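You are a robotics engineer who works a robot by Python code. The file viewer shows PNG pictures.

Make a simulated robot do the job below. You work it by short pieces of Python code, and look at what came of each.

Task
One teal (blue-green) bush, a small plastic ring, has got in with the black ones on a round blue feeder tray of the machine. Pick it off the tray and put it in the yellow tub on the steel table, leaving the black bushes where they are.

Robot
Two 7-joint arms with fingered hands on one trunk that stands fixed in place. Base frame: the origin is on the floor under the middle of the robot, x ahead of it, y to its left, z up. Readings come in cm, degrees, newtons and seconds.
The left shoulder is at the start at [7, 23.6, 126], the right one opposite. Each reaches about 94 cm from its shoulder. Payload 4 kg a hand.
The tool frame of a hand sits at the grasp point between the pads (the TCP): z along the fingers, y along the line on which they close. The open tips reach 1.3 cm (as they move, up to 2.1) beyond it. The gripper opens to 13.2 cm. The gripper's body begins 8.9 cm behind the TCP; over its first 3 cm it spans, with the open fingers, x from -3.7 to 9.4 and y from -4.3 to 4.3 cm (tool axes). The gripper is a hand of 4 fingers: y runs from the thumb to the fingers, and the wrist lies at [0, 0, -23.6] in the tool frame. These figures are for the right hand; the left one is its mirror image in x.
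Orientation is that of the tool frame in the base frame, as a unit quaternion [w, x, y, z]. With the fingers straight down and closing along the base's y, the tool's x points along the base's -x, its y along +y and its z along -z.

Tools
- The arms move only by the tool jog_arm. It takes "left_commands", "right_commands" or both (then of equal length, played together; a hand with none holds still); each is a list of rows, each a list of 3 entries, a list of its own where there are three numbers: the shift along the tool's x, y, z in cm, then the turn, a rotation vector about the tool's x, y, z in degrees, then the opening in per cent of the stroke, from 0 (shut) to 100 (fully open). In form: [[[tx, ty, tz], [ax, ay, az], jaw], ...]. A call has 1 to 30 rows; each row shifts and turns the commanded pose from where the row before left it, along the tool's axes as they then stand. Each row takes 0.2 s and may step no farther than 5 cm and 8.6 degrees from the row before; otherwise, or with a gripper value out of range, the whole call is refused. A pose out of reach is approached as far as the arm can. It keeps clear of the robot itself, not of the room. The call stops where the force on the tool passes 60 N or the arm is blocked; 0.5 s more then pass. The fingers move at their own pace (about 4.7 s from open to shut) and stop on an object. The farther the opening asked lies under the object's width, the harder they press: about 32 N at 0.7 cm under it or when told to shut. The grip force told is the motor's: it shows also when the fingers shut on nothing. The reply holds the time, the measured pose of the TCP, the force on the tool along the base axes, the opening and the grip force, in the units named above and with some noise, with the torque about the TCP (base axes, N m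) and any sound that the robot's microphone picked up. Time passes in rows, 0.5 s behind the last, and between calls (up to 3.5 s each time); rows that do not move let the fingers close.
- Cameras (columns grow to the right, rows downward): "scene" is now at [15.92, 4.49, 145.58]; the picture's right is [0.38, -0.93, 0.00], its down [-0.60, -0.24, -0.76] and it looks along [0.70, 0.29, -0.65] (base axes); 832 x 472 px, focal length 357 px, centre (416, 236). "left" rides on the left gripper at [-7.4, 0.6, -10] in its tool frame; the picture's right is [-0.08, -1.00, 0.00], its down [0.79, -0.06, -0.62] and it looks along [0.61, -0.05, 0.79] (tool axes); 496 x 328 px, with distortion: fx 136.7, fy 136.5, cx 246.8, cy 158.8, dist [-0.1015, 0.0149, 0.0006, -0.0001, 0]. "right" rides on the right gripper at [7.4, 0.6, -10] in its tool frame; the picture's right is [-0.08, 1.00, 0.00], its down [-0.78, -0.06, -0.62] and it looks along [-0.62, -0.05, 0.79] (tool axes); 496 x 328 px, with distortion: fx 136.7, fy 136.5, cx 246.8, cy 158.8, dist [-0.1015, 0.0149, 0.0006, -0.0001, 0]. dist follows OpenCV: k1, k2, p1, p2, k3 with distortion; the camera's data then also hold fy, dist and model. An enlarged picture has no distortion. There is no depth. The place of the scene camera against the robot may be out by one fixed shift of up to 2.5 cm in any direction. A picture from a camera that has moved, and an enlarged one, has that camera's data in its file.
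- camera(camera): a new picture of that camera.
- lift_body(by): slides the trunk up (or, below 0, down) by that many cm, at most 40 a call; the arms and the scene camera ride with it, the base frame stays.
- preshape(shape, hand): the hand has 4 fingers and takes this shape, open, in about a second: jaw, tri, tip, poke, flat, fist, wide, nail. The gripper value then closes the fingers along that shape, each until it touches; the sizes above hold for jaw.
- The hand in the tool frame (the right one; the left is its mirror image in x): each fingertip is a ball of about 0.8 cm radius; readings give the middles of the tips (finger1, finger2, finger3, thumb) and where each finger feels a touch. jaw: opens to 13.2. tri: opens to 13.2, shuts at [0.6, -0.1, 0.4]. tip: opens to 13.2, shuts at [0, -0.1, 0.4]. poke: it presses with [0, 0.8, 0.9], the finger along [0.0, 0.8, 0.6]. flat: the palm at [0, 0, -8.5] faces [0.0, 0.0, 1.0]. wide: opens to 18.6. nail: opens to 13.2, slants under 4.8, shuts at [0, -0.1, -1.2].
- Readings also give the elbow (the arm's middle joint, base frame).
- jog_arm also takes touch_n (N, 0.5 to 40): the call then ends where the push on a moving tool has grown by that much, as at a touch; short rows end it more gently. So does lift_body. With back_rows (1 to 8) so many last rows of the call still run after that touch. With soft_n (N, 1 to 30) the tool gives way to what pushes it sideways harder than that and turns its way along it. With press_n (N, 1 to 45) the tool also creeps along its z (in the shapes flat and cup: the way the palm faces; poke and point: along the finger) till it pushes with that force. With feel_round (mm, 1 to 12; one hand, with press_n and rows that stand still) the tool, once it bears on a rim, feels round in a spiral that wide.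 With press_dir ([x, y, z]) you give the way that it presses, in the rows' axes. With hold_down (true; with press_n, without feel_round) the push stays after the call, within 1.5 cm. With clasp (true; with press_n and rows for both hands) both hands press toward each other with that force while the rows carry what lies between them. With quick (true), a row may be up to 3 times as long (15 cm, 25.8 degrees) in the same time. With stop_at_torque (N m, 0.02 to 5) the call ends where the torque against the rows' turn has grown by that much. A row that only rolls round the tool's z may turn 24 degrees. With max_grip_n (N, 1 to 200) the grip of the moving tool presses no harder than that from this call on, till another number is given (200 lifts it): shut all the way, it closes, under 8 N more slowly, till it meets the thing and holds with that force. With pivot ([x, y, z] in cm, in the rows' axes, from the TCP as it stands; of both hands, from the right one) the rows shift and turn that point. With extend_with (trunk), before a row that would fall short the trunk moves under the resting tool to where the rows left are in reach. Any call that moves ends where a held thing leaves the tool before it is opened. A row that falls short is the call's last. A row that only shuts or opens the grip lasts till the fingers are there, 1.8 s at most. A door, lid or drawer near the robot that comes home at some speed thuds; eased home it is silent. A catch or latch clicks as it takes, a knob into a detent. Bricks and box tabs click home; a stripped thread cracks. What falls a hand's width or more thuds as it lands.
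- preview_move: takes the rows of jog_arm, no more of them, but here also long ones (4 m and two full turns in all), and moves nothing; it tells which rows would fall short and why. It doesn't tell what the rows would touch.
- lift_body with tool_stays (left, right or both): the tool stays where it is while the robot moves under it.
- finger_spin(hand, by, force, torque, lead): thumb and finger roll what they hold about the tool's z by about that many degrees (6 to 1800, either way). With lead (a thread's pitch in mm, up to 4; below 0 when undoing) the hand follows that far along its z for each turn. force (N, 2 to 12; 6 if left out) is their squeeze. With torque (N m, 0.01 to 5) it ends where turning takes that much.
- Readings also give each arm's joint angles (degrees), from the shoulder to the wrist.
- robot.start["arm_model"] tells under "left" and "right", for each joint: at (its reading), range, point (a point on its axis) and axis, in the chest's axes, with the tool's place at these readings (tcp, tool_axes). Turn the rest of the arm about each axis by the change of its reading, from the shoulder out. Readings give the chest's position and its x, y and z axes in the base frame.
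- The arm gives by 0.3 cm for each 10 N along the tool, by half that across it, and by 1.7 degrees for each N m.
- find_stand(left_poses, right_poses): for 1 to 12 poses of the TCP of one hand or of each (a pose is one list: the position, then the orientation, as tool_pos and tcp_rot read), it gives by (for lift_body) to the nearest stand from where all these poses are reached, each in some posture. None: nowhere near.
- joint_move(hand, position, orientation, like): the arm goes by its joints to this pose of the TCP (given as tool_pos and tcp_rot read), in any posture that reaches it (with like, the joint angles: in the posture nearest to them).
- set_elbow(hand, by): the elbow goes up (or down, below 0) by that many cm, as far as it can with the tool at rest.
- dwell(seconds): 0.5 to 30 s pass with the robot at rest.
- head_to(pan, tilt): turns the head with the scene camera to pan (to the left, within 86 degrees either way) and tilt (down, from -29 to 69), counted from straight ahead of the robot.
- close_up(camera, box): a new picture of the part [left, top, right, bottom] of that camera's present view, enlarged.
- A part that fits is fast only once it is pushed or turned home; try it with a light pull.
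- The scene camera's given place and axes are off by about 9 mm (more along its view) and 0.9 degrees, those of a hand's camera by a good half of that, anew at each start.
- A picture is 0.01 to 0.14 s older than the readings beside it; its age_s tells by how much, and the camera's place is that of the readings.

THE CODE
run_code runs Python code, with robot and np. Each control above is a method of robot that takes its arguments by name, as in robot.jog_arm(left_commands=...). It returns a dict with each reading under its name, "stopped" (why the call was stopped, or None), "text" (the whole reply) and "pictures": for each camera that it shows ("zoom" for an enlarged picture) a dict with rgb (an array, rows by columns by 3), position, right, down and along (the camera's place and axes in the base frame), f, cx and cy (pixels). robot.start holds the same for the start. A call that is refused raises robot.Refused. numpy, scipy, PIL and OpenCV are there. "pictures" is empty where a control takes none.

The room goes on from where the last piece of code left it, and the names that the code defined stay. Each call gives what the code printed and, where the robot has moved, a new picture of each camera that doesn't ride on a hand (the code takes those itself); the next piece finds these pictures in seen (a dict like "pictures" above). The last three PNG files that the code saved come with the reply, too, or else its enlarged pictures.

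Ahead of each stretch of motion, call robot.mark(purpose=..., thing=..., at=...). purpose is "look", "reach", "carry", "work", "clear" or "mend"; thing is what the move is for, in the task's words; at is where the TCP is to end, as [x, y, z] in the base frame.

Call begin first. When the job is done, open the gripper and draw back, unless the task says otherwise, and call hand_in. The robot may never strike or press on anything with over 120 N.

Request:
begin()

```text
The code runs in /workdir/runs/start0.
t: 0.0
left_tool_pos: [36.99, 42.09, 116.93]
left_tcp_rot: [-0.001, 0.0, 1.0, -0.001]
left_wrist_force: [-0.7, 0.1, 0.2]
left_wrist_torque: [0.02, 0.0, -0.01]
left_width: 13.19
left_grip_force: 0.1
left_shape: jaw
left_fingertips: [[-2.35, 7.36, 0.47], [0.01, 7.34, 0.42], [2.34, 7.35, 0.51], [0.02, -7.55, 0.47]]
left_joint angles: [6.3, 135.5, 4.2, 122.5, -70.2, 43.1, -140.4]
left_elbow: [7.58, 47.95, 151.13]
right_tool_pos: [48.58, -0.44, 118.4]
right_tcp_rot: [-0.001, 0.0, 1.0, -0.001]
right_wrist_force: [0.5, -0.2, -0.2]
right_wrist_torque: [0.0, -0.02, 0.01]
right_width: 13.21
right_grip_force: 0.1
right_shape: jaw
right_fingertips: [[2.32, 7.38, 0.48], [0.05, 7.43, 0.59], [-2.3, 7.38, 0.57], [-0.01, -7.45, 0.36]]
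right_joint angles: [131.2, 9.3, -103.4, 91.1, -83.7, 40.3, 79.2]
right_elbow: [33.81, -26.25, 148.54]
trunk travel left (down, up): [-74.0, 20.0]
chest position: [0.45, 0.2, 125.94]
chest axes: [[1.0, 0.0002, -0.0027], [-0.0002, 1.0, -0.0015], [0.0027, 0.0015, 1.0]]
head pan, tilt: [22.1, 40.3]
at 0 s; pictures: scene
```

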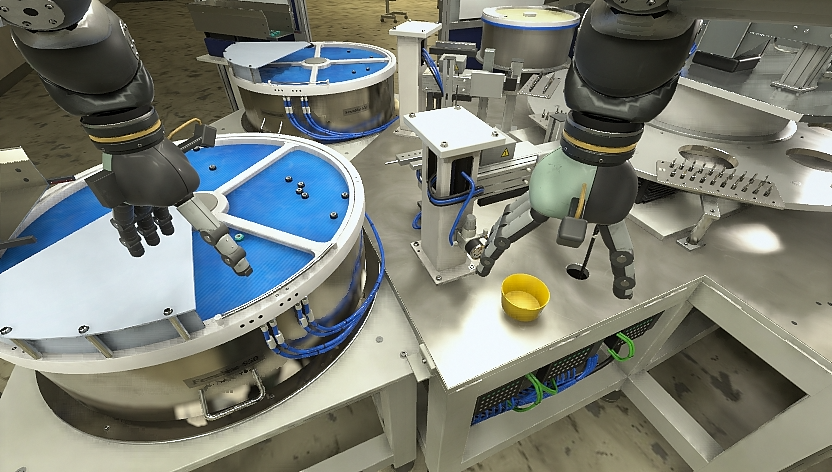

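```python
from PIL import Image
import json
print(robot.start.keys())
s=robot.start['pictures']['scene']
print({k:v for k,v in s.items() if k!='rgb'})
z=robot.close_up(camera='scene',box=[180,160,360,290])
print({k:v for k,v in z['pictures']['zoom'].items() if k!='rgb'}, z['pictures']['zoom']['rgb'].shape)
Image.fromarray(z['pictures']['zoom']['rgb']).save('z1.png')
Z1=z['pictures']['zoom']
l=robot.camera(camera='left'); L0=l['pictures']['left']
print({k:v for k,v in L0.items() if k!='rgb'})
Image.fromarray(L0['rgb']).resize((992,656)).save('l.png')
r=robot.camera(camera='right'); R0=r['pictures']['right']
Image.fromarray(R0['rgb']).resize((992,656)).save('r.png')
print(robot.start['arm_model'])
```

```text
dict_keys(['stopped', 'text', 't', 'left_tool_pos', 'left_tcp_rot', 'left_wrist_force', 'left_wrist_torque', 'left_width', 'left_grip_force', 'left_shape', 'left_fingertips', 'left_joint angles', 'left_elbow', 'right_tool_pos', 'right_tcp_rot', 'right_wrist_force', 'right_wrist_torque', 'right_width', 'right_grip_force', 'right_shape', 'right_fingertips', 'right_joint angles', 'right_elbow', 'trunk travel left (down, up)', 'chest position', 'chest axes', 'head pan, tilt', 'pictures', 'arm_model'])
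{'position': array([ 15.92,   4.49, 145.58]), 'right': array([ 3.764e-01, -9.265e-01,  3.000e-04]), 'down': array([-0.6016, -0.2447, -0.7603]), 'along': array([ 0.7045,  0.286 , -0.6495]), 'f': 357.4, 'cx': 416.0, 'cy': 236.0, 'age_s': 0.133}
{'position': array([ 15.92,   4.49, 145.58]), 'right': array([ 3.764e-01, -9.265e-01,  3.000e-04]), 'down': array([-0.6016, -0.2447, -0.7603]), 'along': array([ 0.7045,  0.286 , -0.6495]), 'f': 1297.6, 'cx': 946.1, 'cy': 275.9, 'age_s': 0.133} (472, 832, 3)
{'position': array([ 44.43,  42.42, 126.86]), 'right': array([ 0.0772, -0.9971,  0.0016]), 'down': array([-0.7837, -0.0598,  0.6182]), 'along': array([-0.6163, -0.049 , -0.786 ]), 'f': 136.7, 'cx': 246.8, 'cy': 158.8, 'fy': 136.5, 'dist': array([-1.015e-01,  1.490e-02,  6.000e-04, -1.000e-04,  0.000e+00]), 'model': 'radial', 'age_s': 0.113}
{'left': {'at': [6.3, 135.51, 4.22, 122.52, -70.23, 43.1, -140.43], 'range': [[-66.0, 170.0], [-23.0, 147.0], [-147.0, 147.0], [2.0, 144.0], [-84.0, 84.0], [-115.0, 115.0], [-172.0, 172.0]], 'point': [[6.66, 16.04, 0.07], [6.66, 23.37, 0.08], [5.82, 30.66, 7.48], [6.96, 47.5, 25.25], [32.9, 37.48, 20.57], [36.34, 41.63, 14.87], [36.36, 41.64, 9.37]], 'axis': [[0.0, -1.0, -0.0015], [0.9937, -0.0002, 0.1125], [0.0802, -0.6997, -0.7099], [0.1518, 0.7125, -0.6851], [-0.462, -0.5616, -0.6864], [-0.771, 0.6368, -0.0022], [-0.0044, -0.002, 1.0]], 'slides': [False, False, False, False, False, False, False], 'tcp': [36.44, 41.67, -8.77], 'tool_axes': [[-1.0, -0.0003, -0.0044], [-0.0003, 1.0, 0.002], [0.0044, 0.002, -1.0]]}, 'right': {'at': [131.15, 9.3, -103.4, 91.11, -83.67, 40.31, 79.2], 'range': [[-66.0, 170.0], [-23.0, 147.0], [-147.0, 147.0], [2.0, 144.0], [-84.0, 84.0], [-115.0, 115.0], [-172.0, 172.0]], 'point': [[6.66, -16.41, 0.02], [6.66, -23.74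, 0.01], [14.38, -25.43, 6.8], [33.26, -26.37, 22.41], [42.79, 0.16, 22.17], [47.8, -0.78, 16.21], [47.83, -0.77, 10.71]], 'axis': [[0.0, -1.0, -0.0015], [0.6601, 0.0011, -0.7512], [0.7413, -0.1626, 0.6512], [-0.614, 0.2276, 0.7558], [0.7464, -0.144, 0.6497], [0.1874, 0.9823, 0.0024], [0.0041, 0.0016, -1.0]], 'slides': [False, False, False, False, False, False, False], 'tcp': [47.9, -0.74, -7.43], 'tool_axes': [[-1.0, -0.0001, -0.0041], [-0.0001, 1.0, 0.0016], [0.0041, 0.0016, -1.0]]}}
at 0 s; pictures: z1.png, l.png, r.png
```

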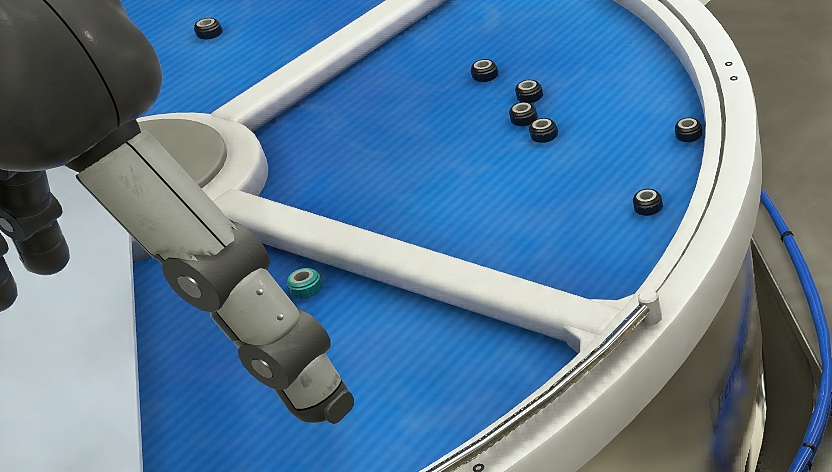

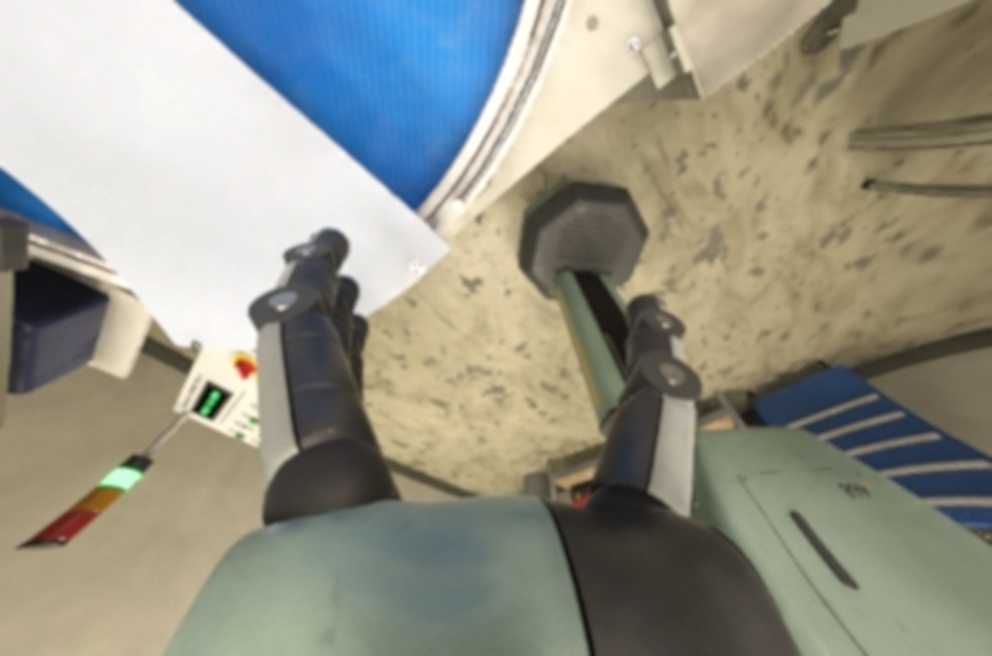

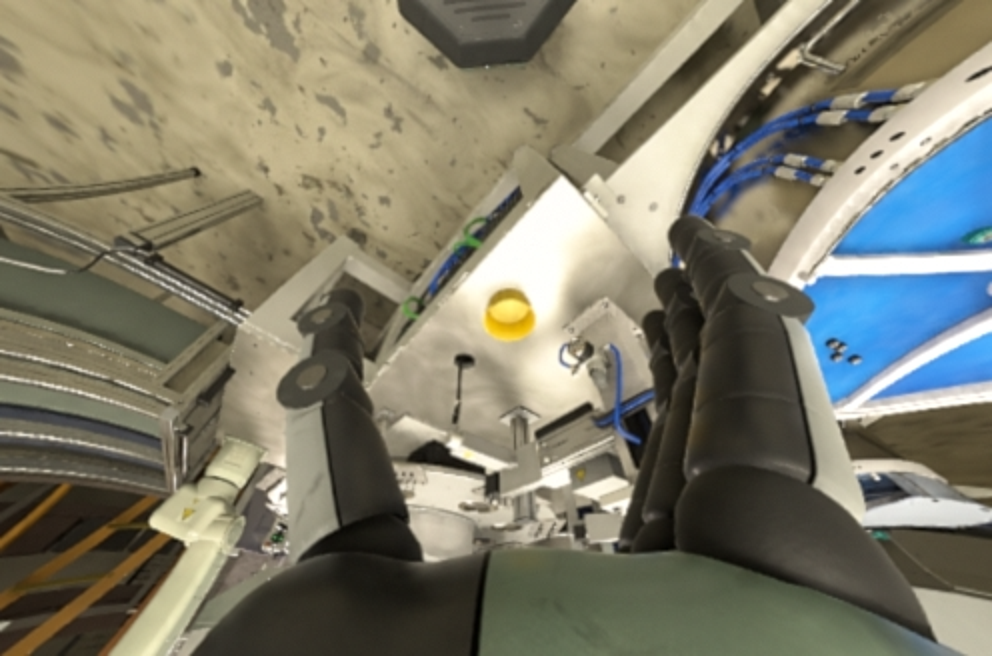

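```python
import cv2
def ray(p,u,v):
    if 'dist' in p and p.get('dist') is not None:
        K=np.array([[p['f'],0,p['cx']],[0,p['fy'],p['cy']],[0,0,1]])
        x,y=cv2.undistortPointsIter(np.array([[[u,v]]],float),K,np.array(p['dist']),None,None,(3,100,1e-9))[0,0]
    else:
        x,y=(u-p['cx'])/p['f'],(v-p['cy'])/p.get('fy',p['f'])
    d=np.array(p['right'])*x+np.array(p['down'])*y+np.array(p['along'])
    return np.array(p['position'],float),d/np.linalg.norm(d)
def proj(p,X):
    d=np.array(X,float)-p['position']
    x,y,z=d@p['right'],d@p['down'],d@p['along']
    x/=z;y/=z
    if 'dist' in p and p.get('dist') is not None:
        k1,k2,p1,p2,k3=p['dist'];r2=x*x+y*y;k=1+k1*r2+k2*r2*r2+k3*r2**3
        x,y=x*k+2*p1*x*y+p2*(r2+2*x*x),y*k+p1*(r2+2*y*y)+2*p2*x*y
    return np.array([p['cx']+p['f']*x,p['cy']+p.get('fy',p['f'])*y])
def tri(*rs):
    A=np.zeros((3,3));b=np.zeros(3)
    for o,d in rs:
        M=np.eye(3)-np.outer(d,d);A+=M;b+=M@o
    X=np.linalg.solve(A,b)
    return X.round(2),[round(float(np.linalg.norm(np.cross(X-o,d))),2) for o,d in rs]
def atz(r,z):
    o,d=r;return (o+d*(z-o[2])/d[2]).round(2)
def zoom(cam,box,name):
    p=robot.close_up(camera=cam,box=box)['pictures']['zoom']
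    Image.fromarray(p['rgb']).save(name);print(name,p['rgb'].shape,p['f'],p['cx'],p['cy'])
    return p
S0=s
ZR1=zoom('right',[376,90,496,210],'zr1.png')
ZR2=zoom('right',[215,125,305,190],'zr2.png')
ZS2=zoom('scene',[440,230,620,340],'zs2.png')
```

```text
zr1.png (324, 496, 3) 305.5 -230.0 186.7
zr2.png (324, 496, 3) 664.4 180.9 168.9
zs2.png (472, 832, 3) 1533.6 -73.2 25.7
at 0 s; pictures: zr1.png, zr2.png, zs2.png
```

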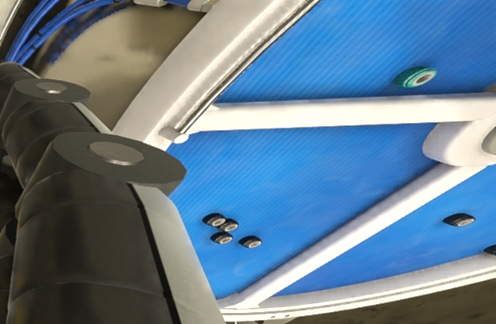

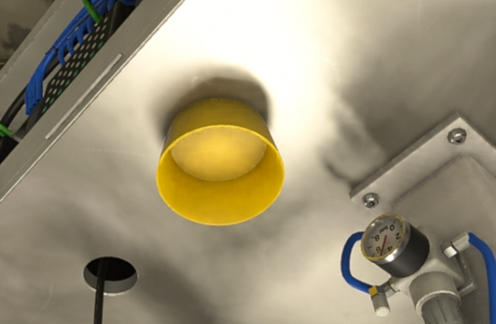

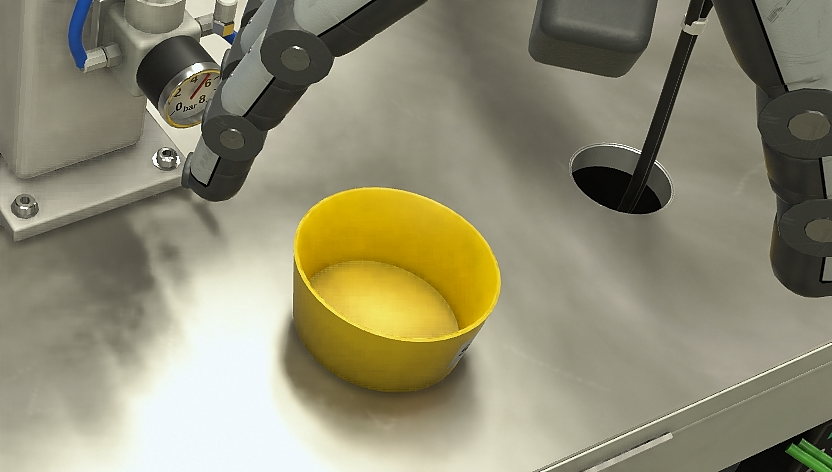

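```python
print('teal top',tri(ray(Z1,302.5,275.5),ray(ZR1,423,77.5)))
for a,b in [((484,65),(254,241)),((529,85),(226,237)),((523,108),(230,225)),((543,125),(217,219)),((206,23),(463,218))]:
    print('black',tri(ray(Z1,*a),ray(ZR1,*b)))
print('post',tri(ray(Z1,648,296),ray(ZR1,181,138)))
print('tub rim',tri(ray(ZS2,397,264),ray(ZR2,221,175)))
print('bolt1',tri(ray(ZS2,166,154),ray(ZR2,371,201)))
print('bolt2',tri(ray(ZS2,24,202),ray(ZR2,457,137)))
print('hole',tri(ray(ZS2,621,178),ray(ZR2,110,276)))
print('gauge',tri(ray(ZS2,193,97),ray(ZR2,383,237)))
ZS3=zoom('scene',[205,215,275,260],'zs3.png')
ZS4=zoom('scene',[0,130,400,380],'zs4.png')
ZS5=zoom('scene',[210,30,410,110],'zs5.png')
```

```text
teal top (array([54.35, 59.03, 99.12]), [1.12, 1.12])
black (array([76.83, 63.55, 99.08]), [1.14, 1.14])
black (array([75.67, 58.97, 99.18]), [1.1, 1.1])
black (array([73.46, 57.91, 98.98]), [1.13, 1.13])
black (array([72.36, 55.6 , 98.86]), [1.1, 1.1])
black (array([74.15, 86.12, 99.03]), [1.2, 1.2])
post (array([ 57.9 ,  38.34, 101.43]), [1.02, 1.02])
tub rim (array([88.85,  0.98, 68.61]), [0.13, 0.13])
bolt1 (array([91.54, 17.57, 70.75]), [0.65, 0.65])
bolt2 (array([81.14, 24.4 , 73.55]), [0.67, 0.67])
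hole (array([112.45, -14.98,  60.53]), [1.04, 1.04])
gauge (array([84.69, 15.24, 83.2 ]), [0.85, 0.85])
zs3.png (472, 832, 3) 3748.7 2262.0 220.3
zs4.png (472, 832, 3) 674.8 785.4 200.1
zs5.png (472, 832, 3) 1486.8 857.0 926.6
at 0 s; pictures: zs3.png, zs4.png, zs5.png
```

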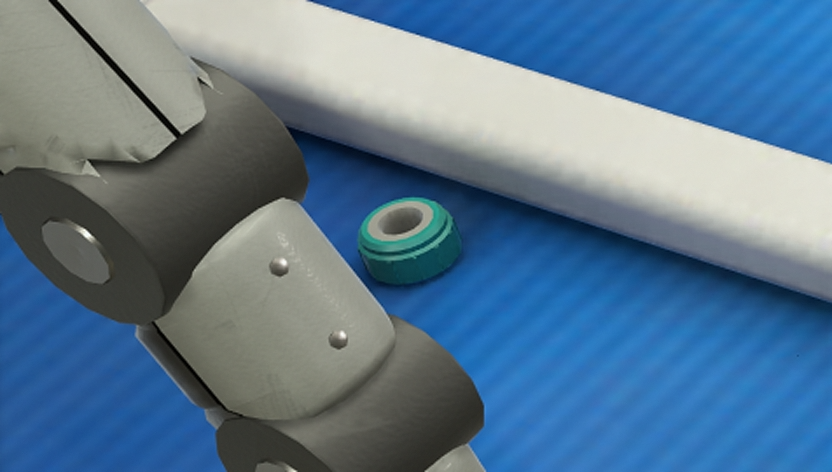

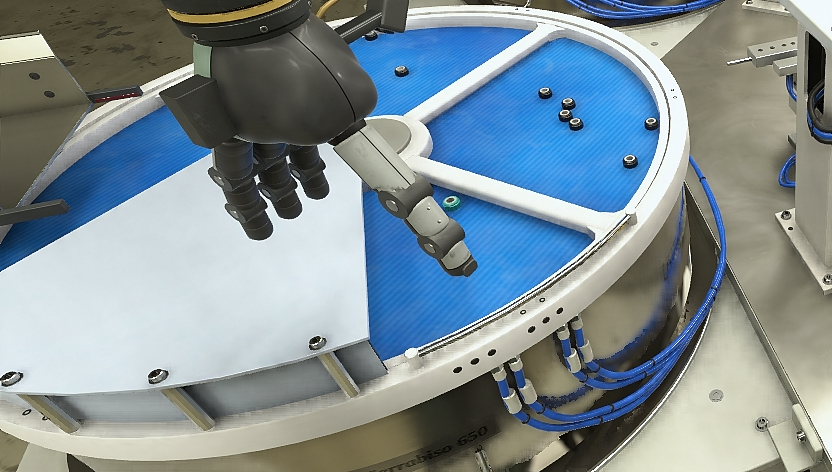

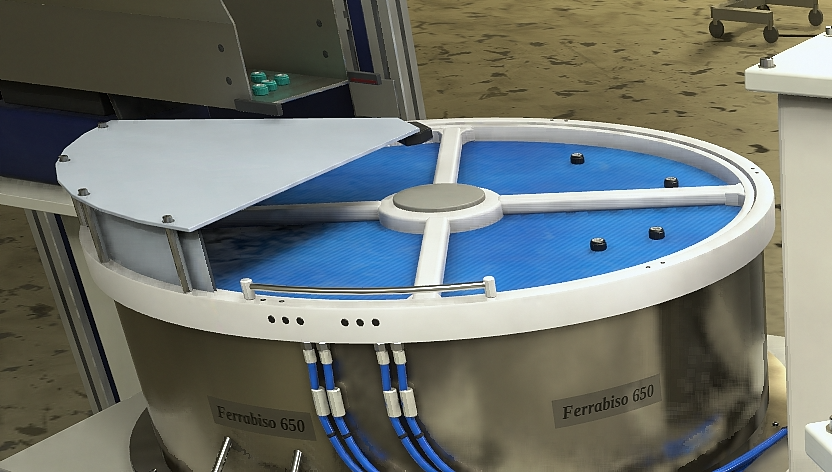

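```python
ZL1=zoom('left',[170,0,380,150],'zl1.png')
ZS6=zoom('scene',[140,260,340,380],'zs6.png')
ZS7=zoom('scene',[340,300,500,400],'zs7.png')
```

```text
zl1.png (324, 496, 3) 240.8 186.1 339.8
zs6.png (472, 832, 3) 1405.8 1108.3 -94.4
zs7.png (472, 832, 3) 1686.9 397.1 -302.1
at 0 s; pictures: zl1.png, zs6.png, zs7.png
```

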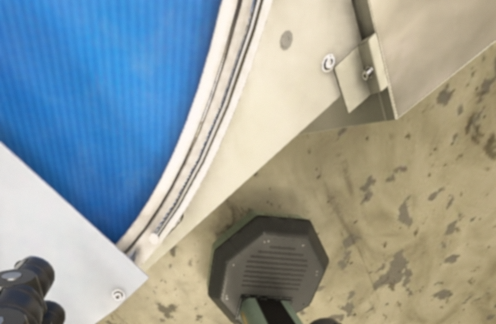

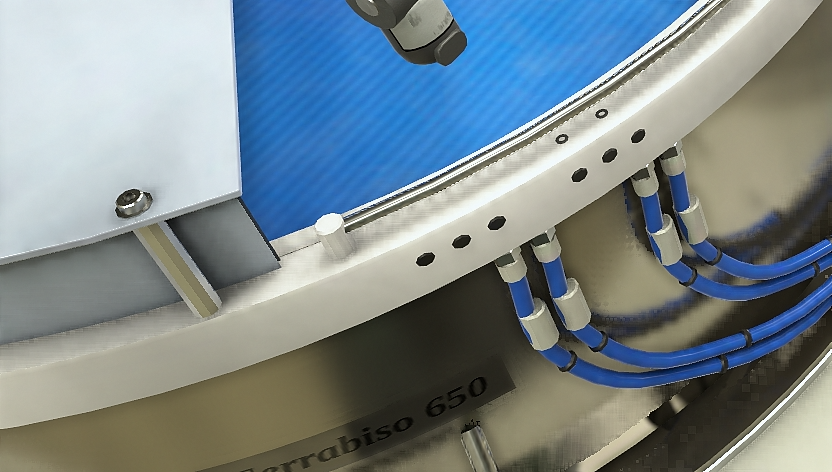

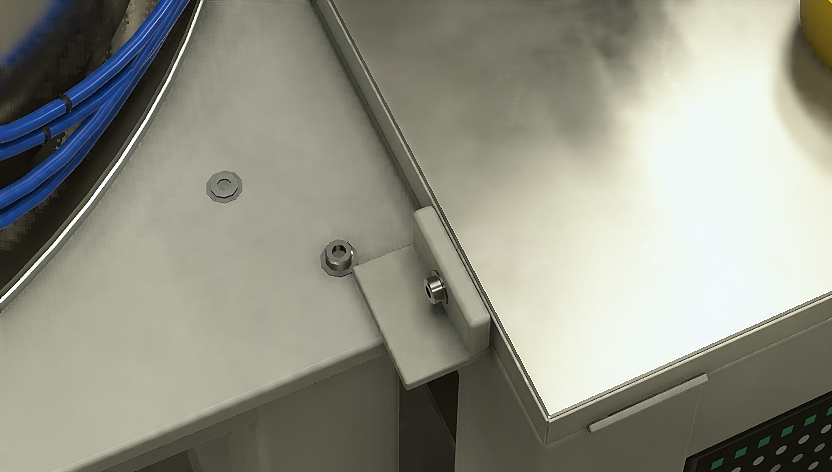

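```python
ZR3=zoom('right',[240,55,360,135],'zr3.png')
ZR4=zoom('right',[376,15,496,105],'zr4.png')
ZS8=zoom('scene',[90,180,270,290],'zs8.png')
from scipy.spatial.transform import Rotation as Rot
def Rq(q): return Rot.from_quat([q[1],q[2],q[3],q[0]]).as_matrix()
st=robot.start
for h in ['left','right']:
    for t in st[h+'_fingertips']:
        X=np.array(st[h+'_tool_pos'])+Rq(st[h+'_tcp_rot'])@t
        print(h,X.round(2),proj(S0,X).round(1),proj(ZS8,X).round(1),proj(ZS2,X).round(1), proj(L0 if h=='left' else R0,X).round(1))
```

```text
zr3.png (324, 496, 3) 463.9 39.5 405.4
zr4.png (324, 496, 3) 390.7 -376.3 497.3
zs8.png (472, 832, 3) 1533.6 1428.7 240.3
left [ 39.34  49.45 116.44] [172.9 214.3] [385.3 147.1] [-1116.6   -67.5] [159.  124.9]
left [ 36.98  49.43 116.5 ] [157.3 224.1] [318.5 189.2] [-1183.4   -25.4] [166.2 148.4]
left [ 34.65  49.44 116.41] [141.1 235.3] [249.3 237.3] [-1252.6    22.7] [172.7 166.3]
left [ 36.97  34.54 116.48] [247.7 253.8] [706.7 316.8] [-795.2  102.2] [320.1 157.8]
right [ 46.26   6.94 117.91] [497.6 255.5] [1778.8  324. ] [276.9 109.4] [330.6 125.8]
right [ 48.53   6.99 117.8 ] [501.2 243.7] [1794.4  273.2] [292.5  58.6] [323.9 147.3]
right [ 50.88   6.94 117.81] [505.7 231.7] [1813.5  222. ] [311.6   7.4] [317.7 166.1]
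right [ 48.59  -7.89 118.05] [643.3 277.2] [2404.2  417. ] [902.3 202.4] [170.7 158.7]
at 0 s; pictures: zr3.png, zr4.png, zs8.png
```

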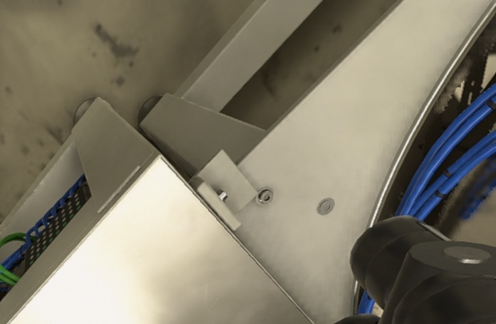

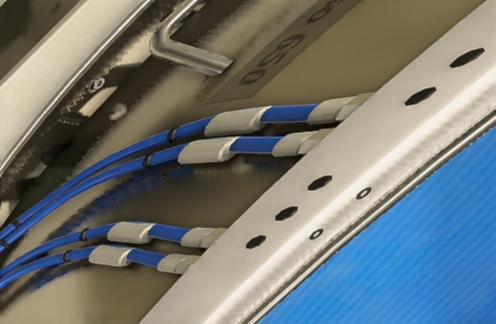

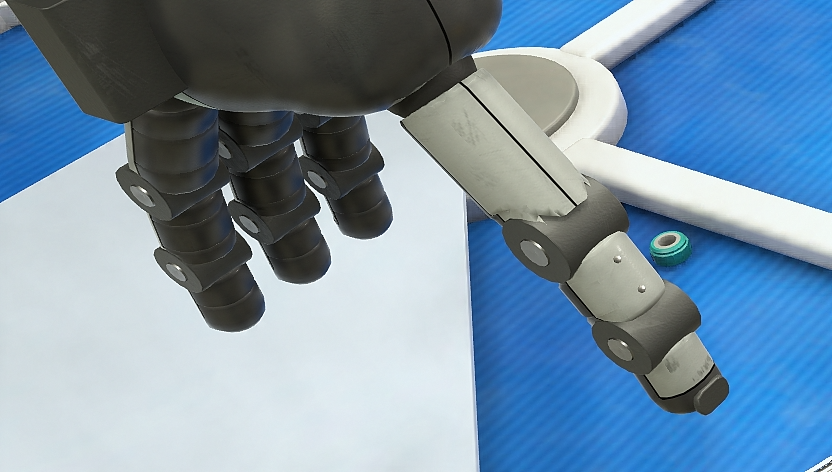

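```python
from scipy.optimize import least_squares
def corr(p,c):
    # c: shift (cam axes) , rotvec deg (cam axes)
    q=dict(p);A=np.array([p['right'],p['down'],p['along']]).T
    q['position']=p['position']+A@c[:3]
    B=A@Rot.from_rotvec(np.radians(c[3:6])).as_matrix()
    q['right'],q['down'],q['along']=B.T
    return q
pts={
'teal':[('s',ZS3,402,219),('r',ZR1,423,77.5)],
'b1':[('s',Z1,484,65),('r',ZR1,254,241)],
'b2':[('s',Z1,529,85),('r',ZR1,226,237)],
'b3':[('s',Z1,523,108),('r',ZR1,230,225)],
'b4':[('s',Z1,543,125),('r',ZR1,217,219)],
'b5':[('s',Z1,206,23),('r',ZR1,463,218)],
'post':[('s',Z1,648,296),('r',ZR1,181,138)],
'tub':[('s',ZS2,397,264),('r',ZR2,221,175)],
'bolt1':[('s',ZS2,166,154),('r',ZR2,371,201)],
'bolt2':[('s',ZS2,24,202),('r',ZR2,457,137)],
'hole':[('s',ZS2,621,178),('r',ZR2,110,276)],
'gauge':[('s',ZS2,193,97),('r',ZR2,383,237)],
'washer':[('s',ZS7,224,186),('r',ZR3,326,206),('l',ZL1,286,40)],
'bolt3':[('s',ZS7,339,250),('r',ZR3,266,195),('l',ZL1,330,62)],
'tcorner':[('s',ZS7,550,416),('r',ZR3,160,155),('l',ZL1,396,118)],
'brk':[('s',ZS7,407,387),('r',ZR3,222,149),('l',ZL1,349,112)],
'post2':[('s',ZS6,329,223),('l',ZL1,154,239)],
'cscrew':[('s',ZS6,132,198),('l',ZL1,118,295)],
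'ccorner':[('s',ZS6,241,192),('l',ZL1,148,277)],
'o1':[('s',ZS6,562,139),('r',ZR4,364,193)],
'o2':[('s',ZS6,602,114),('r',ZR4,317,234)],
'h1':[('s',ZS6,639,136),('r',ZR4,256,242)],
'h3':[('s',ZS6,580,175),('r',ZR4,320,183)],
'h4':[('s',ZS6,497,223),('r',ZR4,420,96)],
'h5':[('s',ZS6,462,241),('r',ZR4,467,58)],
}
def tipw(st,h,i): return np.array(st[h+'_tool_pos'])+Rq(st[h+'_tcp_rot'])@st[h+'_fingertips'][i]
known=[(tipw(st,'left',0),'s',ZS8,366,215),(tipw(st,'left',1),'s',ZS8,303,259),(tipw(st,'left',2),'s',ZS8,238,306),(tipw(st,'left',3),'s',ZS8,686,388),
(tipw(st,'right',0),'s',ZS2,215,174),(tipw(st,'right',3),'s',S0,624,290)]
def ba(pts,known,verbose=True):
    names=list(pts)
    X0=np.array([tri(*[ray(p,u,v) for c,p,u,v in pts[n]])[0] for n in names])
    def unpack(x): return {'s':x[0:6],'l':x[6:12],'r':x[12:18]},x[18:].reshape(-1,3)
    def res(x):
        C,X=unpack(x);r=[]
        for n,P in zip(names,X):
            for c,p,u,v in pts[n]:
                sig=max(1.0,p['f']/(357 if c=='s' else 137)*0.3)
                r+=list((proj(corr(p,C[c]),P)-[u,v])/sig)
        for P,c,p,u,v in known:
            sig=p['f']*0.2/np.linalg.norm(P-p['position'])
            r+=list((proj(corr(p,C[c]),P)-[u,v])/sig)
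        r+=list(C['s']/[1.5,1.5,1.5,.6,.6,.6])
        for c in 'lr': r+=list(C[c]/[.3,.3,.4,.35,.35,.35])
        return np.array(r)
    o=least_squares(res,np.r_[np.zeros(18),X0.ravel()],loss='soft_l1')
    C,X=unpack(o.x)
    cov=np.linalg.inv(o.jac.T@o.jac);sd=np.sqrt(np.diag(cov))[18:].reshape(-1,3)
    if verbose:
        print({k:v.round(2) for k,v in C.items()},'rms',np.sqrt(np.mean(o.fun**2)))
        for n,P,s_ in zip(names,X,sd): print(n,P.round(2),s_.round(2),[ (proj(corr(p,C[c]),P)-[u,v]).round(1).tolist() for c,p,u,v in pts[n]])
        for P,c,p,u,v in known: print((proj(corr(p,C[c]),P)-[u,v]).round(1))
    return C,dict(zip(names,X))
C,P=ba(pts,known)
```

```text
{'s': array([ 0.8 , -1.96, -1.33, -0.18,  0.51,  0.48]), 'l': array([-0.09,  0.62, -0.69, -0.01,  0.26,  0.02]), 'r': array([-0.64,  0.  ,  0.51, -0.04, -0.05,  0.16])} rms 0.49185675031694137
teal [55.53 58.81 99.49] [0.51 0.69 0.66] [[0.0, -1.0], [-0.1, -0.5]]
b1 [78.15 63.02 99.6 ] [0.83 0.79 0.72] [[-0.0, 0.1], [0.0, 0.2]]
b2 [76.95 58.38 99.71] [0.8  0.71 0.7 ] [[-0.1, 0.3], [0.0, 0.6]]
b3 [74.67 57.31 99.51] [0.77 0.69 0.7 ] [[-0.0, 0.0], [0.0, 0.0]]
b4 [73.54 54.96 99.41] [0.75 0.66 0.69] [[-0.0, 0.2], [0.0, 0.3]]
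b5 [75.62 85.87 99.55] [0.85 1.17 0.78] [[-0.0, 0.0], [0.0, 0.1]]
post [ 58.75  37.46 102.14] [0.52 0.41 0.59] [[-0.0, 0.0], [0.0, 0.0]]
tub [76.59  0.09 83.98] [1.42 0.27 1.57] [[-0.2, -0.3], [-0.7, -0.4]]
bolt1 [84.94 14.6  79.13] [1.27 0.36 1.35] [[0.0, 0.2], [0.2, 0.4]]
bolt2 [77.93 21.61 79.02] [0.92 0.36 1.08] [[0.0, 0.2], [0.1, 0.3]]
hole [ 96.48 -12.76  76.18] [7.1  1.53 6.45] [[0.4, -0.1], [1.2, -0.4]]
gauge [79.65 12.74 89.36] [1.05 0.27 1.01] [[-0.0, -0.2], [-0.2, -0.4]]
washer [57.66 29.22 75.18] [0.51 0.3  0.87] [[0.0, -0.7], [-0.4, -0.8], [-0.2, -0.0]]
bolt3 [56.   22.33 75.92] [0.48 0.25 0.85] [[-0.1, 0.9], [0.5, 1.1], [0.3, 0.0]]
tcorner [50.86 10.4  78.08] [0.42 0.18 0.83] [[-0.7, 1.0], [0.2, 0.5], [1.3, -0.3]]
brk [51.16 16.98 75.56] [0.43 0.21 0.87] [[0.2, -1.4], [-0.8, -0.8], [-0.9, 0.3]]
post2 [ 36.94  45.12 101.98] [0.23 0.4  0.46] [[0.3, -0.0], [-0.4, 0.4]]
cscrew [ 32.97  48.05 106.99] [0.19 0.42 0.4 ] [[0.2, 0.0], [-0.3, 0.3]]
ccorner [ 34.84  45.17 106.44] [0.2  0.38 0.4 ] [[-0.2, -0.0], [0.3, -0.3]]
o1 [ 44.71  40.38 100.52] [0.35 0.44 0.59] [[0.0, 0.0], [0.0, 0.0]]
o2 [ 46.53  39.64 100.54] [0.37 0.43 0.59] [[-0.0, -0.3], [-0.1, -0.3]]
h1 [46.95 38.36 99.14] [0.38 0.41 0.61] [[-0.0, -0.2], [-0.1, -0.2]]
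h3 [44.18 39.45 99.12] [0.35 0.43 0.61] [[-0.0, -0.1], [-0.1, -0.1]]
h4 [40.8  41.1  99.09] [0.31 0.45 0.61] [[0.1, 0.3], [0.2, 0.3]]
h5 [39.52 41.84 99.11] [0.3  0.46 0.61] [[0.1, 0.2], [0.1, 0.2]]
[ 2. -1.]
[-0.2 -1. ]
[-2.7  1.8]
[-1.  -2.7]
[ 7.8 -2.2]
[0.2 0.7]
at 0 s; pictures: none, as the robot has not moved
```

```python
def ortho(p,z,x0,x1,y0,y1,sc=20,marks=()):
    xs=np.arange(x1,x0,-1/sc);ys=np.arange(y1,y0,-1/sc)
    Y,X=np.meshgrid(ys,xs)
    D=np.stack([X,Y,np.full_like(X,z)],-1)-p['position']
    x=D@p['right']/(D@p['along']);y=D@p['down']/(D@p['along'])
    if p.get('dist') is not None:
        k1,k2,p1,p2,k3=p['dist'];r2=x*x+y*y;k=1+k1*r2+k2*r2*r2
        x,y=x*k+2*p1*x*y+p2*(r2+2*x*x),y*k+p1*(r2+2*y*y)+2*p2*x*y
    im=cv2.remap(np.ascontiguousarray(p['rgb']),(p['cx']+p['f']*x).astype('f4'),(p['cy']+p.get('fy',p['f'])*y).astype('f4'),cv2.INTER_CUBIC)
    for gx in range(int(np.ceil(x0/5))*5,int(x1)+1,5):
        r=int((x1-gx)*sc);cv2.line(im,(0,r),(im.shape[1],r),(255,255,0),1);cv2.putText(im,str(gx),(2,r-2),0,.45,(255,0,0),1)
    for gy in range(int(np.ceil(y0/5))*5,int(y1)+1,5):
        c=int((y1-gy)*sc);cv2.line(im,(c,0),(c,im.shape[0]),(255,255,0),1);cv2.putText(im,str(gy),(c+2,12),0,.45,(255,0,0),1)
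    for m in marks: cv2.circle(im,(int((y1-m[1])*sc),int((x1-m[0])*sc)),3,(255,0,0),-1)
    return im
Image.fromarray(ortho(corr(ZS4,C['s']),100.5,25,95,30,105,12)).save('o1.png')
Image.fromarray(ortho(corr(ZS4,C['s']),106.5,25,95,30,105,12,[P['teal']])).save('o2.png')
ZR5=zoom('right',[446,100,496,160],'zr5.png')
z8=corr(ZS8,C['s'])
print('cover edge',atz(ray(z8,477,470),106.45),atz(ray(z8,466,196),106.45),'other edge',atz(ray(z8,0,202),106.45),atz(ray(z8,124,132),106.45))
```

```text
zr5.png (324, 496, 3) 609.3 -942.7 319.1
cover edge [ 37.53  48.24 106.45] [ 49.03  61.03 106.45] other edge [ 41.45  79.26 106.45] [ 46.86  79.15 106.45]
at 0 s; pictures: o1.png, o2.png, zr5.png
```

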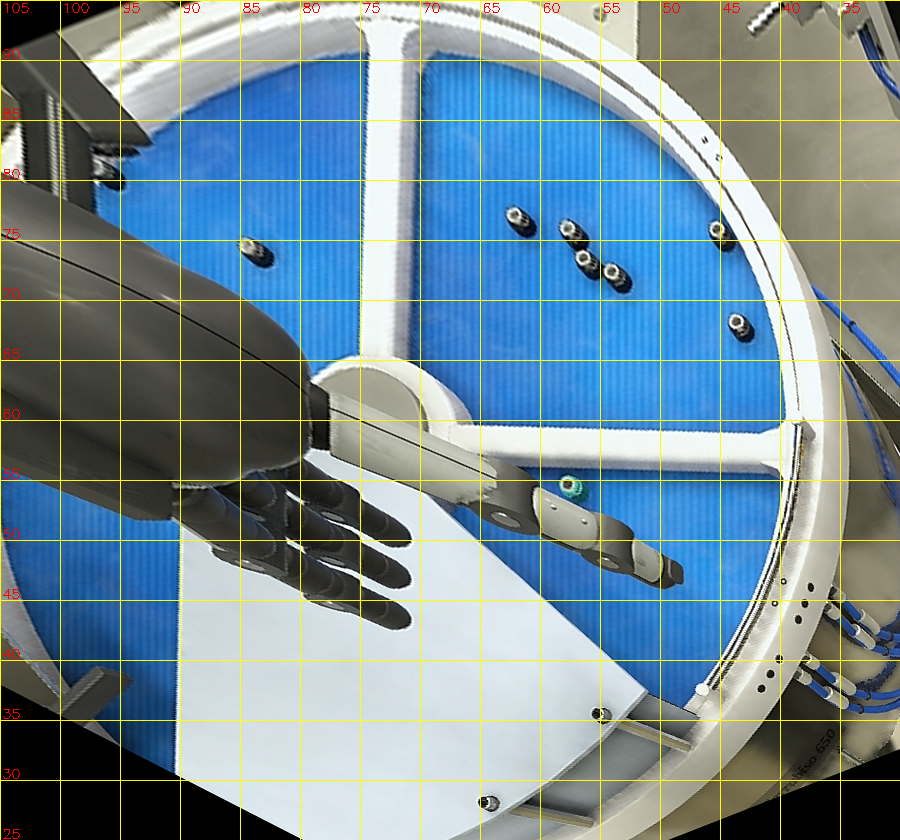

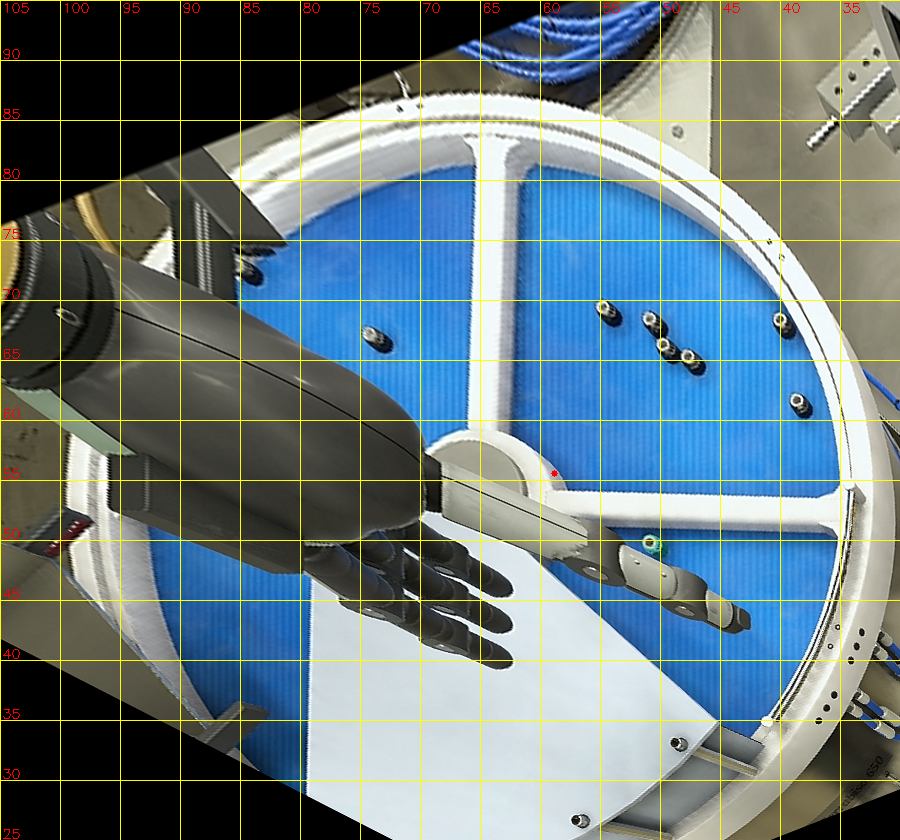

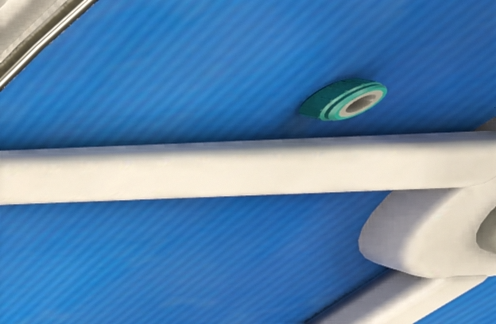

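```python
z3=corr(ZS3,C['s']);r5=corr(ZR5,C['r'])
print('teal',tri(ray(z3,402,219),ray(r5,365,101)))
for z in (98,98.4,98.8,99.2):
    print(z,'bottom edge',atz(ray(z3,300,130),z),atz(ray(z3,830,300),z),'r',atz(ray(r5,2,151),z),atz(ray(r5,470,131),z), 'bush bottom near',atz(ray(z3,418,282),z))
for z in (100,100.5,101,101.5):
    print(z,'far top edge',atz(ray(z3,312,0),z),atz(ray(z3,830,164),z),'r',atz(ray(r5,2,204),z),atz(ray(r5,385,191),z))
sc=corr(S0,C['s'])
for z in (104,108,112,116): print(z,[atz(ray(sc,*uv),z) for uv in [(404,116),(459,107),(506,137),(440,153)]])
print('base',[atz(ray(sc,*uv),78.8) for uv in [(411,243),(437,282),(478,269)]])
s2=corr(ZS2,C['s'])
print('rim',[atz(ray(s2,*uv),84) for uv in [(294,248),(500,280),(370,187),(425,341)]])
print('bottom',[atz(ray(s2,*uv),78.1) for uv in [(395,391),(294,318),(460,362),(355,261)]])
def qof(R):
    q=Rot.from_matrix(R).as_quat();return [float(q[3]),float(q[0]),float(q[1]),float(q[2])]
Rdown=np.diag([-1.,1,-1])
def Rz(a): return Rot.from_euler('z',a,degrees=True).as_matrix()
def Rx(a): return Rot.from_euler('x',a,degrees=True).as_matrix()
def Ry(a): return Rot.from_euler('y',a,degrees=True).as_matrix()
Rg=Rz(170)@Rdown
print(robot.find_stand(left_poses=[[55.5,58.8,98.5]+qof(Rg)])['text'])
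for yaw,t in [(170,0),(200,15),(225,20),(225,30),(245,25),(245,35)]:
    R=Rz(yaw)@Rdown@Rx(-t)
    print(yaw,t,R[:,1].round(2),R[:,2].round(2),robot.find_stand(left_poses=[[76.6,0,81]+qof(R)])['text'])
```

```text
teal (array([55.46, 58.69, 99.64]), [0.06, 0.06])
98 bottom edge [58.21 64.54 98.  ] [57.85 50.76 98.  ] r [57.67 46.84 98.  ] [58.39 69.3  98.  ] bush bottom near [55.29 58.8  98.  ]
98.4 bottom edge [57.87 64.05 98.4 ] [57.52 50.39 98.4 ] r [57.45 46.21 98.4 ] [58.16 68.36 98.4 ] bush bottom near [54.98 58.36 98.4 ]
98.8 bottom edge [57.54 63.56 98.8 ] [57.19 50.01 98.8 ] r [57.23 45.58 98.8 ] [57.93 67.43 98.8 ] bush bottom near [54.66 57.92 98.8 ]
99.2 bottom edge [57.2  63.08 99.2 ] [56.86 49.63 99.2 ] r [57.01 44.95 99.2 ] [57.71 66.5  99.2 ] bush bottom near [54.35 57.48 99.2 ]
100 far top edge [ 60.02  65.05 100.  ] [ 59.55  51.46 100.  ] r [ 59.59  46.13 100.  ] [ 60.32  64.53 100.  ]
100.5 far top edge [ 59.57  64.41 100.5 ] [ 59.1   50.97 100.5 ] r [ 59.26  45.3  100.5 ] [ 59.98  63.37 100.5 ]
101 far top edge [ 59.11  63.77 101.  ] [ 58.65  50.47 101.  ] r [ 58.94  44.47 101.  ] [ 59.64  62.21 101.  ]
101.5 far top edge [ 58.66  63.13 101.5 ] [ 58.2   49.97 101.5 ] r [ 58.61  43.63 101.5 ] [ 59.3   61.05 101.5 ]
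104 [array([115.72,  46.76, 104.  ]), array([129.02,  32.97, 104.  ]), array([112.51,  14.62, 104.  ]), array([ 96.93,  28.74, 104.  ])]
108 [array([106.68,  42.85, 108.  ]), array([118.77,  30.32, 108.  ]), array([103.76,  13.64, 108.  ]), array([ 89.61,  26.48, 108.  ])]
112 [array([ 97.65,  38.95, 112.  ]), array([108.53,  27.67, 112.  ]), array([ 95.02,  12.66, 112.  ]), array([ 82.28,  24.21, 112.  ])]
116 [array([ 88.61,  35.04, 116.  ]), array([ 98.28,  25.02, 116.  ]), array([ 86.28,  11.68, 116.  ]), array([ 74.95,  21.94, 116.  ])]
base [array([87.91, 33.43, 78.8 ]), array([76.36, 21.52, 78.8 ]), array([84.77, 12.8 , 78.8 ])]
rim [array([75.66,  5.48, 84.  ]), array([77.44, -5.24, 84.  ]), array([81.79,  2.35, 84.  ]), array([71.85, -2.04, 84.  ])]
bottom [array([72.9 , -1.52, 78.1 ]), array([75.89,  4.61, 78.1 ]), array([76.19, -4.6 , 78.1 ]), array([81.43,  2.07, 78.1 ])]
by: 0.0
170 0 [-0.17 -0.98  0.  ] [ 0.  0. -1.] by: None
200 15 [ 0.33 -0.91  0.26] [ 0.09 -0.24 -0.97] by: None
225 20 [ 0.66 -0.66  0.34] [ 0.24 -0.24 -0.94] by: -20.0
225 30 [ 0.61 -0.61  0.5 ] [ 0.35 -0.35 -0.87] by: -20.0
245 25 [ 0.82 -0.38  0.42] [ 0.38 -0.18 -0.91] by: -20.0
245 35 [ 0.74 -0.35  0.57] [ 0.52 -0.24 -0.82] by: -20.0
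at 0 s; pictures: scene
```

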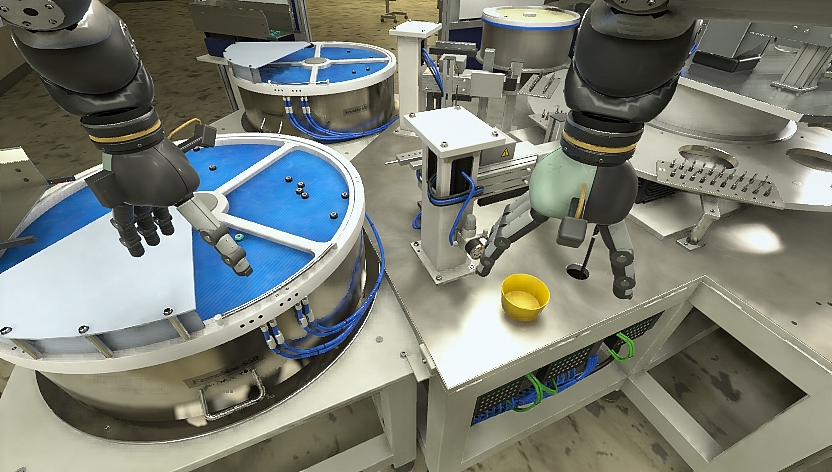

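```python
robot.mark(purpose='reach',thing='teal bush',at=[55.5,58.7,98.6])
o=robot.preshape(shape='nail',hand='left');print(o['text']);last=o
from scipy.spatial.transform import Slerp
def rows_from(p0,R0,poses,jaws):
    rows=[];p,R=np.array(p0,float),R0
    for (p1,R1),j in zip(poses,jaws):
        rows.append([(R.T@(np.array(p1)-p)).round(4).tolist(),np.degrees(Rot.from_matrix(R.T@R1).as_rotvec()).round(4).tolist(),float(j)])
        p,R=np.array(p1,float),R1
    return rows
def pose(o,h='left'): return np.array(o[h+'_tool_pos'],float),Rq(o[h+'_tcp_rot'])
ZS9=zoom('scene',[60,130,280,290],'zs9.png')
L1=robot.camera(camera='left')['pictures']['left'];Image.fromarray(L1['rgb']).resize((992,656)).save('l.png')
```

```text
t: 0.9
left_tool_pos: [37.02, 41.96, 116.83]
left_tcp_rot: [-0.001, 0.0, 1.0, -0.001]
left_wrist_force: [0.4, 0.7, -0.7]
left_wrist_torque: [-0.01, -0.01, -0.02]
left_width: 13.2
left_grip_force: 0.0
left_shape: nail
left_fingertips: [[-2.37, 9.85, -0.86], [0.01, 7.34, 0.42], [2.24, 9.93, -0.97], [0.08, -7.52, 0.23]]
left_joint angles: [6.3, 135.5, 4.3, 122.5, -70.2, 43.2, -140.4]
left_elbow: [7.58, 47.95, 151.13]
right_tool_pos: [48.53, -0.36, 118.25]
right_tcp_rot: [-0.001, 0.0, 1.0, -0.001]
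right_wrist_force: [0.7, -0.4, -0.3]
right_wrist_torque: [0.01, 0.01, -0.02]
right_width: 13.21
right_grip_force: 0.0
right_shape: jaw
right_fingertips: [[2.32, 7.38, 0.48], [0.05, 7.43, 0.59], [-2.3, 7.38, 0.57], [-0.01, -7.45, 0.36]]
right_joint angles: [131.2, 9.3, -103.4, 91.1, -83.8, 40.4, 79.1]
right_elbow: [33.8, -26.52, 148.37]
trunk travel left (down, up): [-74.0, 20.0]
chest position: [0.45, 0.19, 125.94]
chest axes: [[1.0, 0.0, -0.0027], [0.0, 1.0, -0.0015], [0.0027, 0.0015, 1.0]]
head pan, tilt: [22.1, 40.3]
zs9.png (472, 832, 3) 1054.3 1141.7 312.7
at 1 s; pictures: scene, zs9.png, l.png
```

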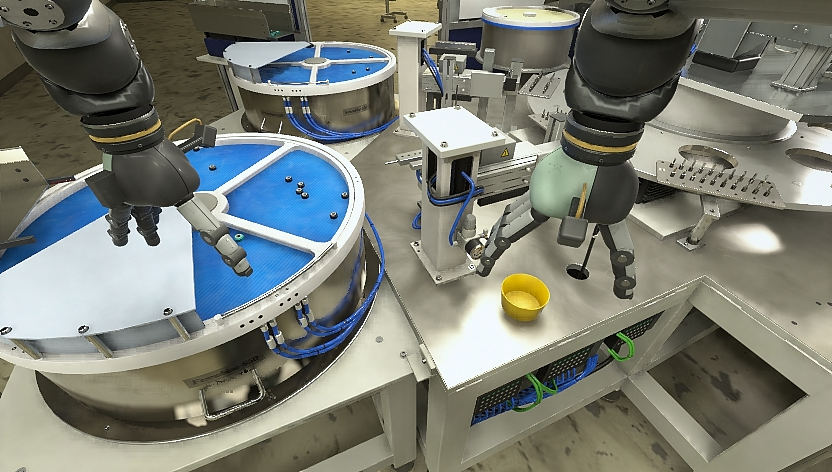

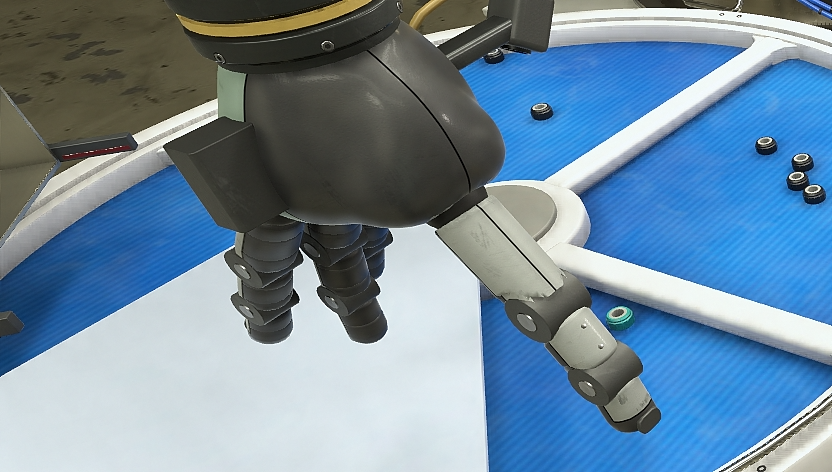

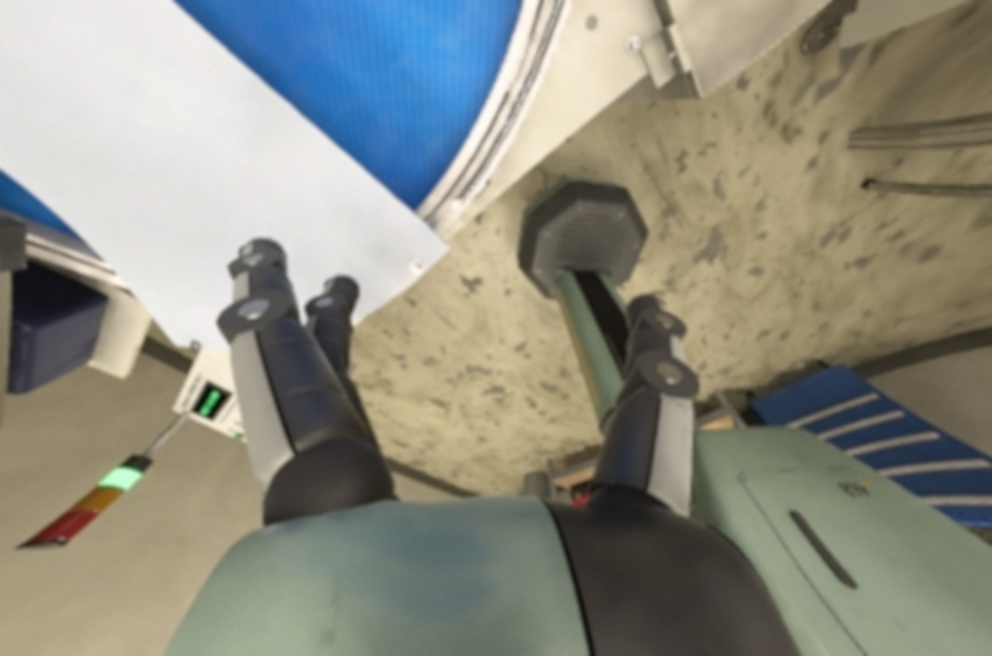

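```python
def prof(n,e=2):
    w=np.ones(n)
    for i in range(e): w[i]=w[-1-i]=(i+1)/(e+1)
    return np.cumsum(w)/w.sum()
def bez(cps,t):
    c=np.array(cps,float)
    while len(c)>1: c=c[:-1]*(1-t)+c[1:]*t
    return c[0]
p0,R0_=np.array([37.0,42.0,116.9]),pose(last)[1]
ts=prof(23)
pH=np.array([55.4,58.7,106.0])
poses=[(bez([p0,[47,51,117],[55.4,58.7,117],pH],t),Rz(165*t)@Rdown) for t in ts]
jaws=[100+(23-100)*min(1,t*1.1) for t in ts]
rows=rows_from(p0,R0_,poses,jaws)
print(max(np.linalg.norm(r[1]) for r in rows),max(np.linalg.norm(r[0]) for r in rows))
print(robot.preview_move(left_commands=rows)['text'])
def coverd(X): return (X[0]-49.03)*0.745-(X[1]-61.03)*0.667
for p,R in poses[8:]:
    print(p.round(1),[ (round(coverd(p+R@t),1)) for t in ([-2.3,10.3,-1],[2.3,10.3,-1],[0,-4.5,-2])])
```

```text
7.8571 1.8728540786724415
every row is in reach
left fingertips at the last pose, as now bent (base frame): [[50.6, 49.6, 107.0], [53.5, 51.5, 105.6], [55.0, 48.5, 107.0], [57.3, 66.0, 105.9]]
[ 47.4  51.4 116.4] [np.float64(-5.3), np.float64(-4.2), np.float64(9.6)]
[ 48.4  52.4 116.1] [np.float64(-5.0), np.float64(-3.3), np.float64(9.5)]
[ 49.5  53.3 115.8] [np.float64(-4.6), np.float64(-2.2), np.float64(9.4)]
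[ 50.4  54.2 115.4] [np.float64(-3.9), np.float64(-1.0), np.float64(9.2)]
[ 51.3  55.  114.9] [np.float64(-3.1), np.float64(0.3), np.float64(8.9)]
[ 52.1  55.7 114.4] [np.float64(-2.1), np.float64(1.7), np.float64(8.5)]
[ 52.9  56.4 113.7] [np.float64(-0.9), np.float64(3.1), np.float64(8.1)]
[ 53.5  57.  113. ] [np.float64(0.3), np.float64(4.6), np.float64(7.6)]
[ 54.1  57.5 112.1] [np.float64(1.7), np.float64(6.1), np.float64(7.1)]
[ 54.5  57.9 111.2] [np.float64(3.1), np.float64(7.7), np.float64(6.5)]
[ 54.9  58.2 110.1] [np.float64(4.5), np.float64(9.1), np.float64(6.0)]
[ 55.2  58.5 108.9] [np.float64(6.0), np.float64(10.5), np.float64(5.4)]
[ 55.3  58.6 107.5] [np.float64(7.5), np.float64(11.8), np.float64(4.8)]
[ 55.4  58.7 106.5] [np.float64(8.4), np.float64(12.6), np.float64(4.5)]
[ 55.4  58.7 106. ] [np.float64(8.9), np.float64(13.0), np.float64(4.3)]
at 1 s; pictures: scene
```

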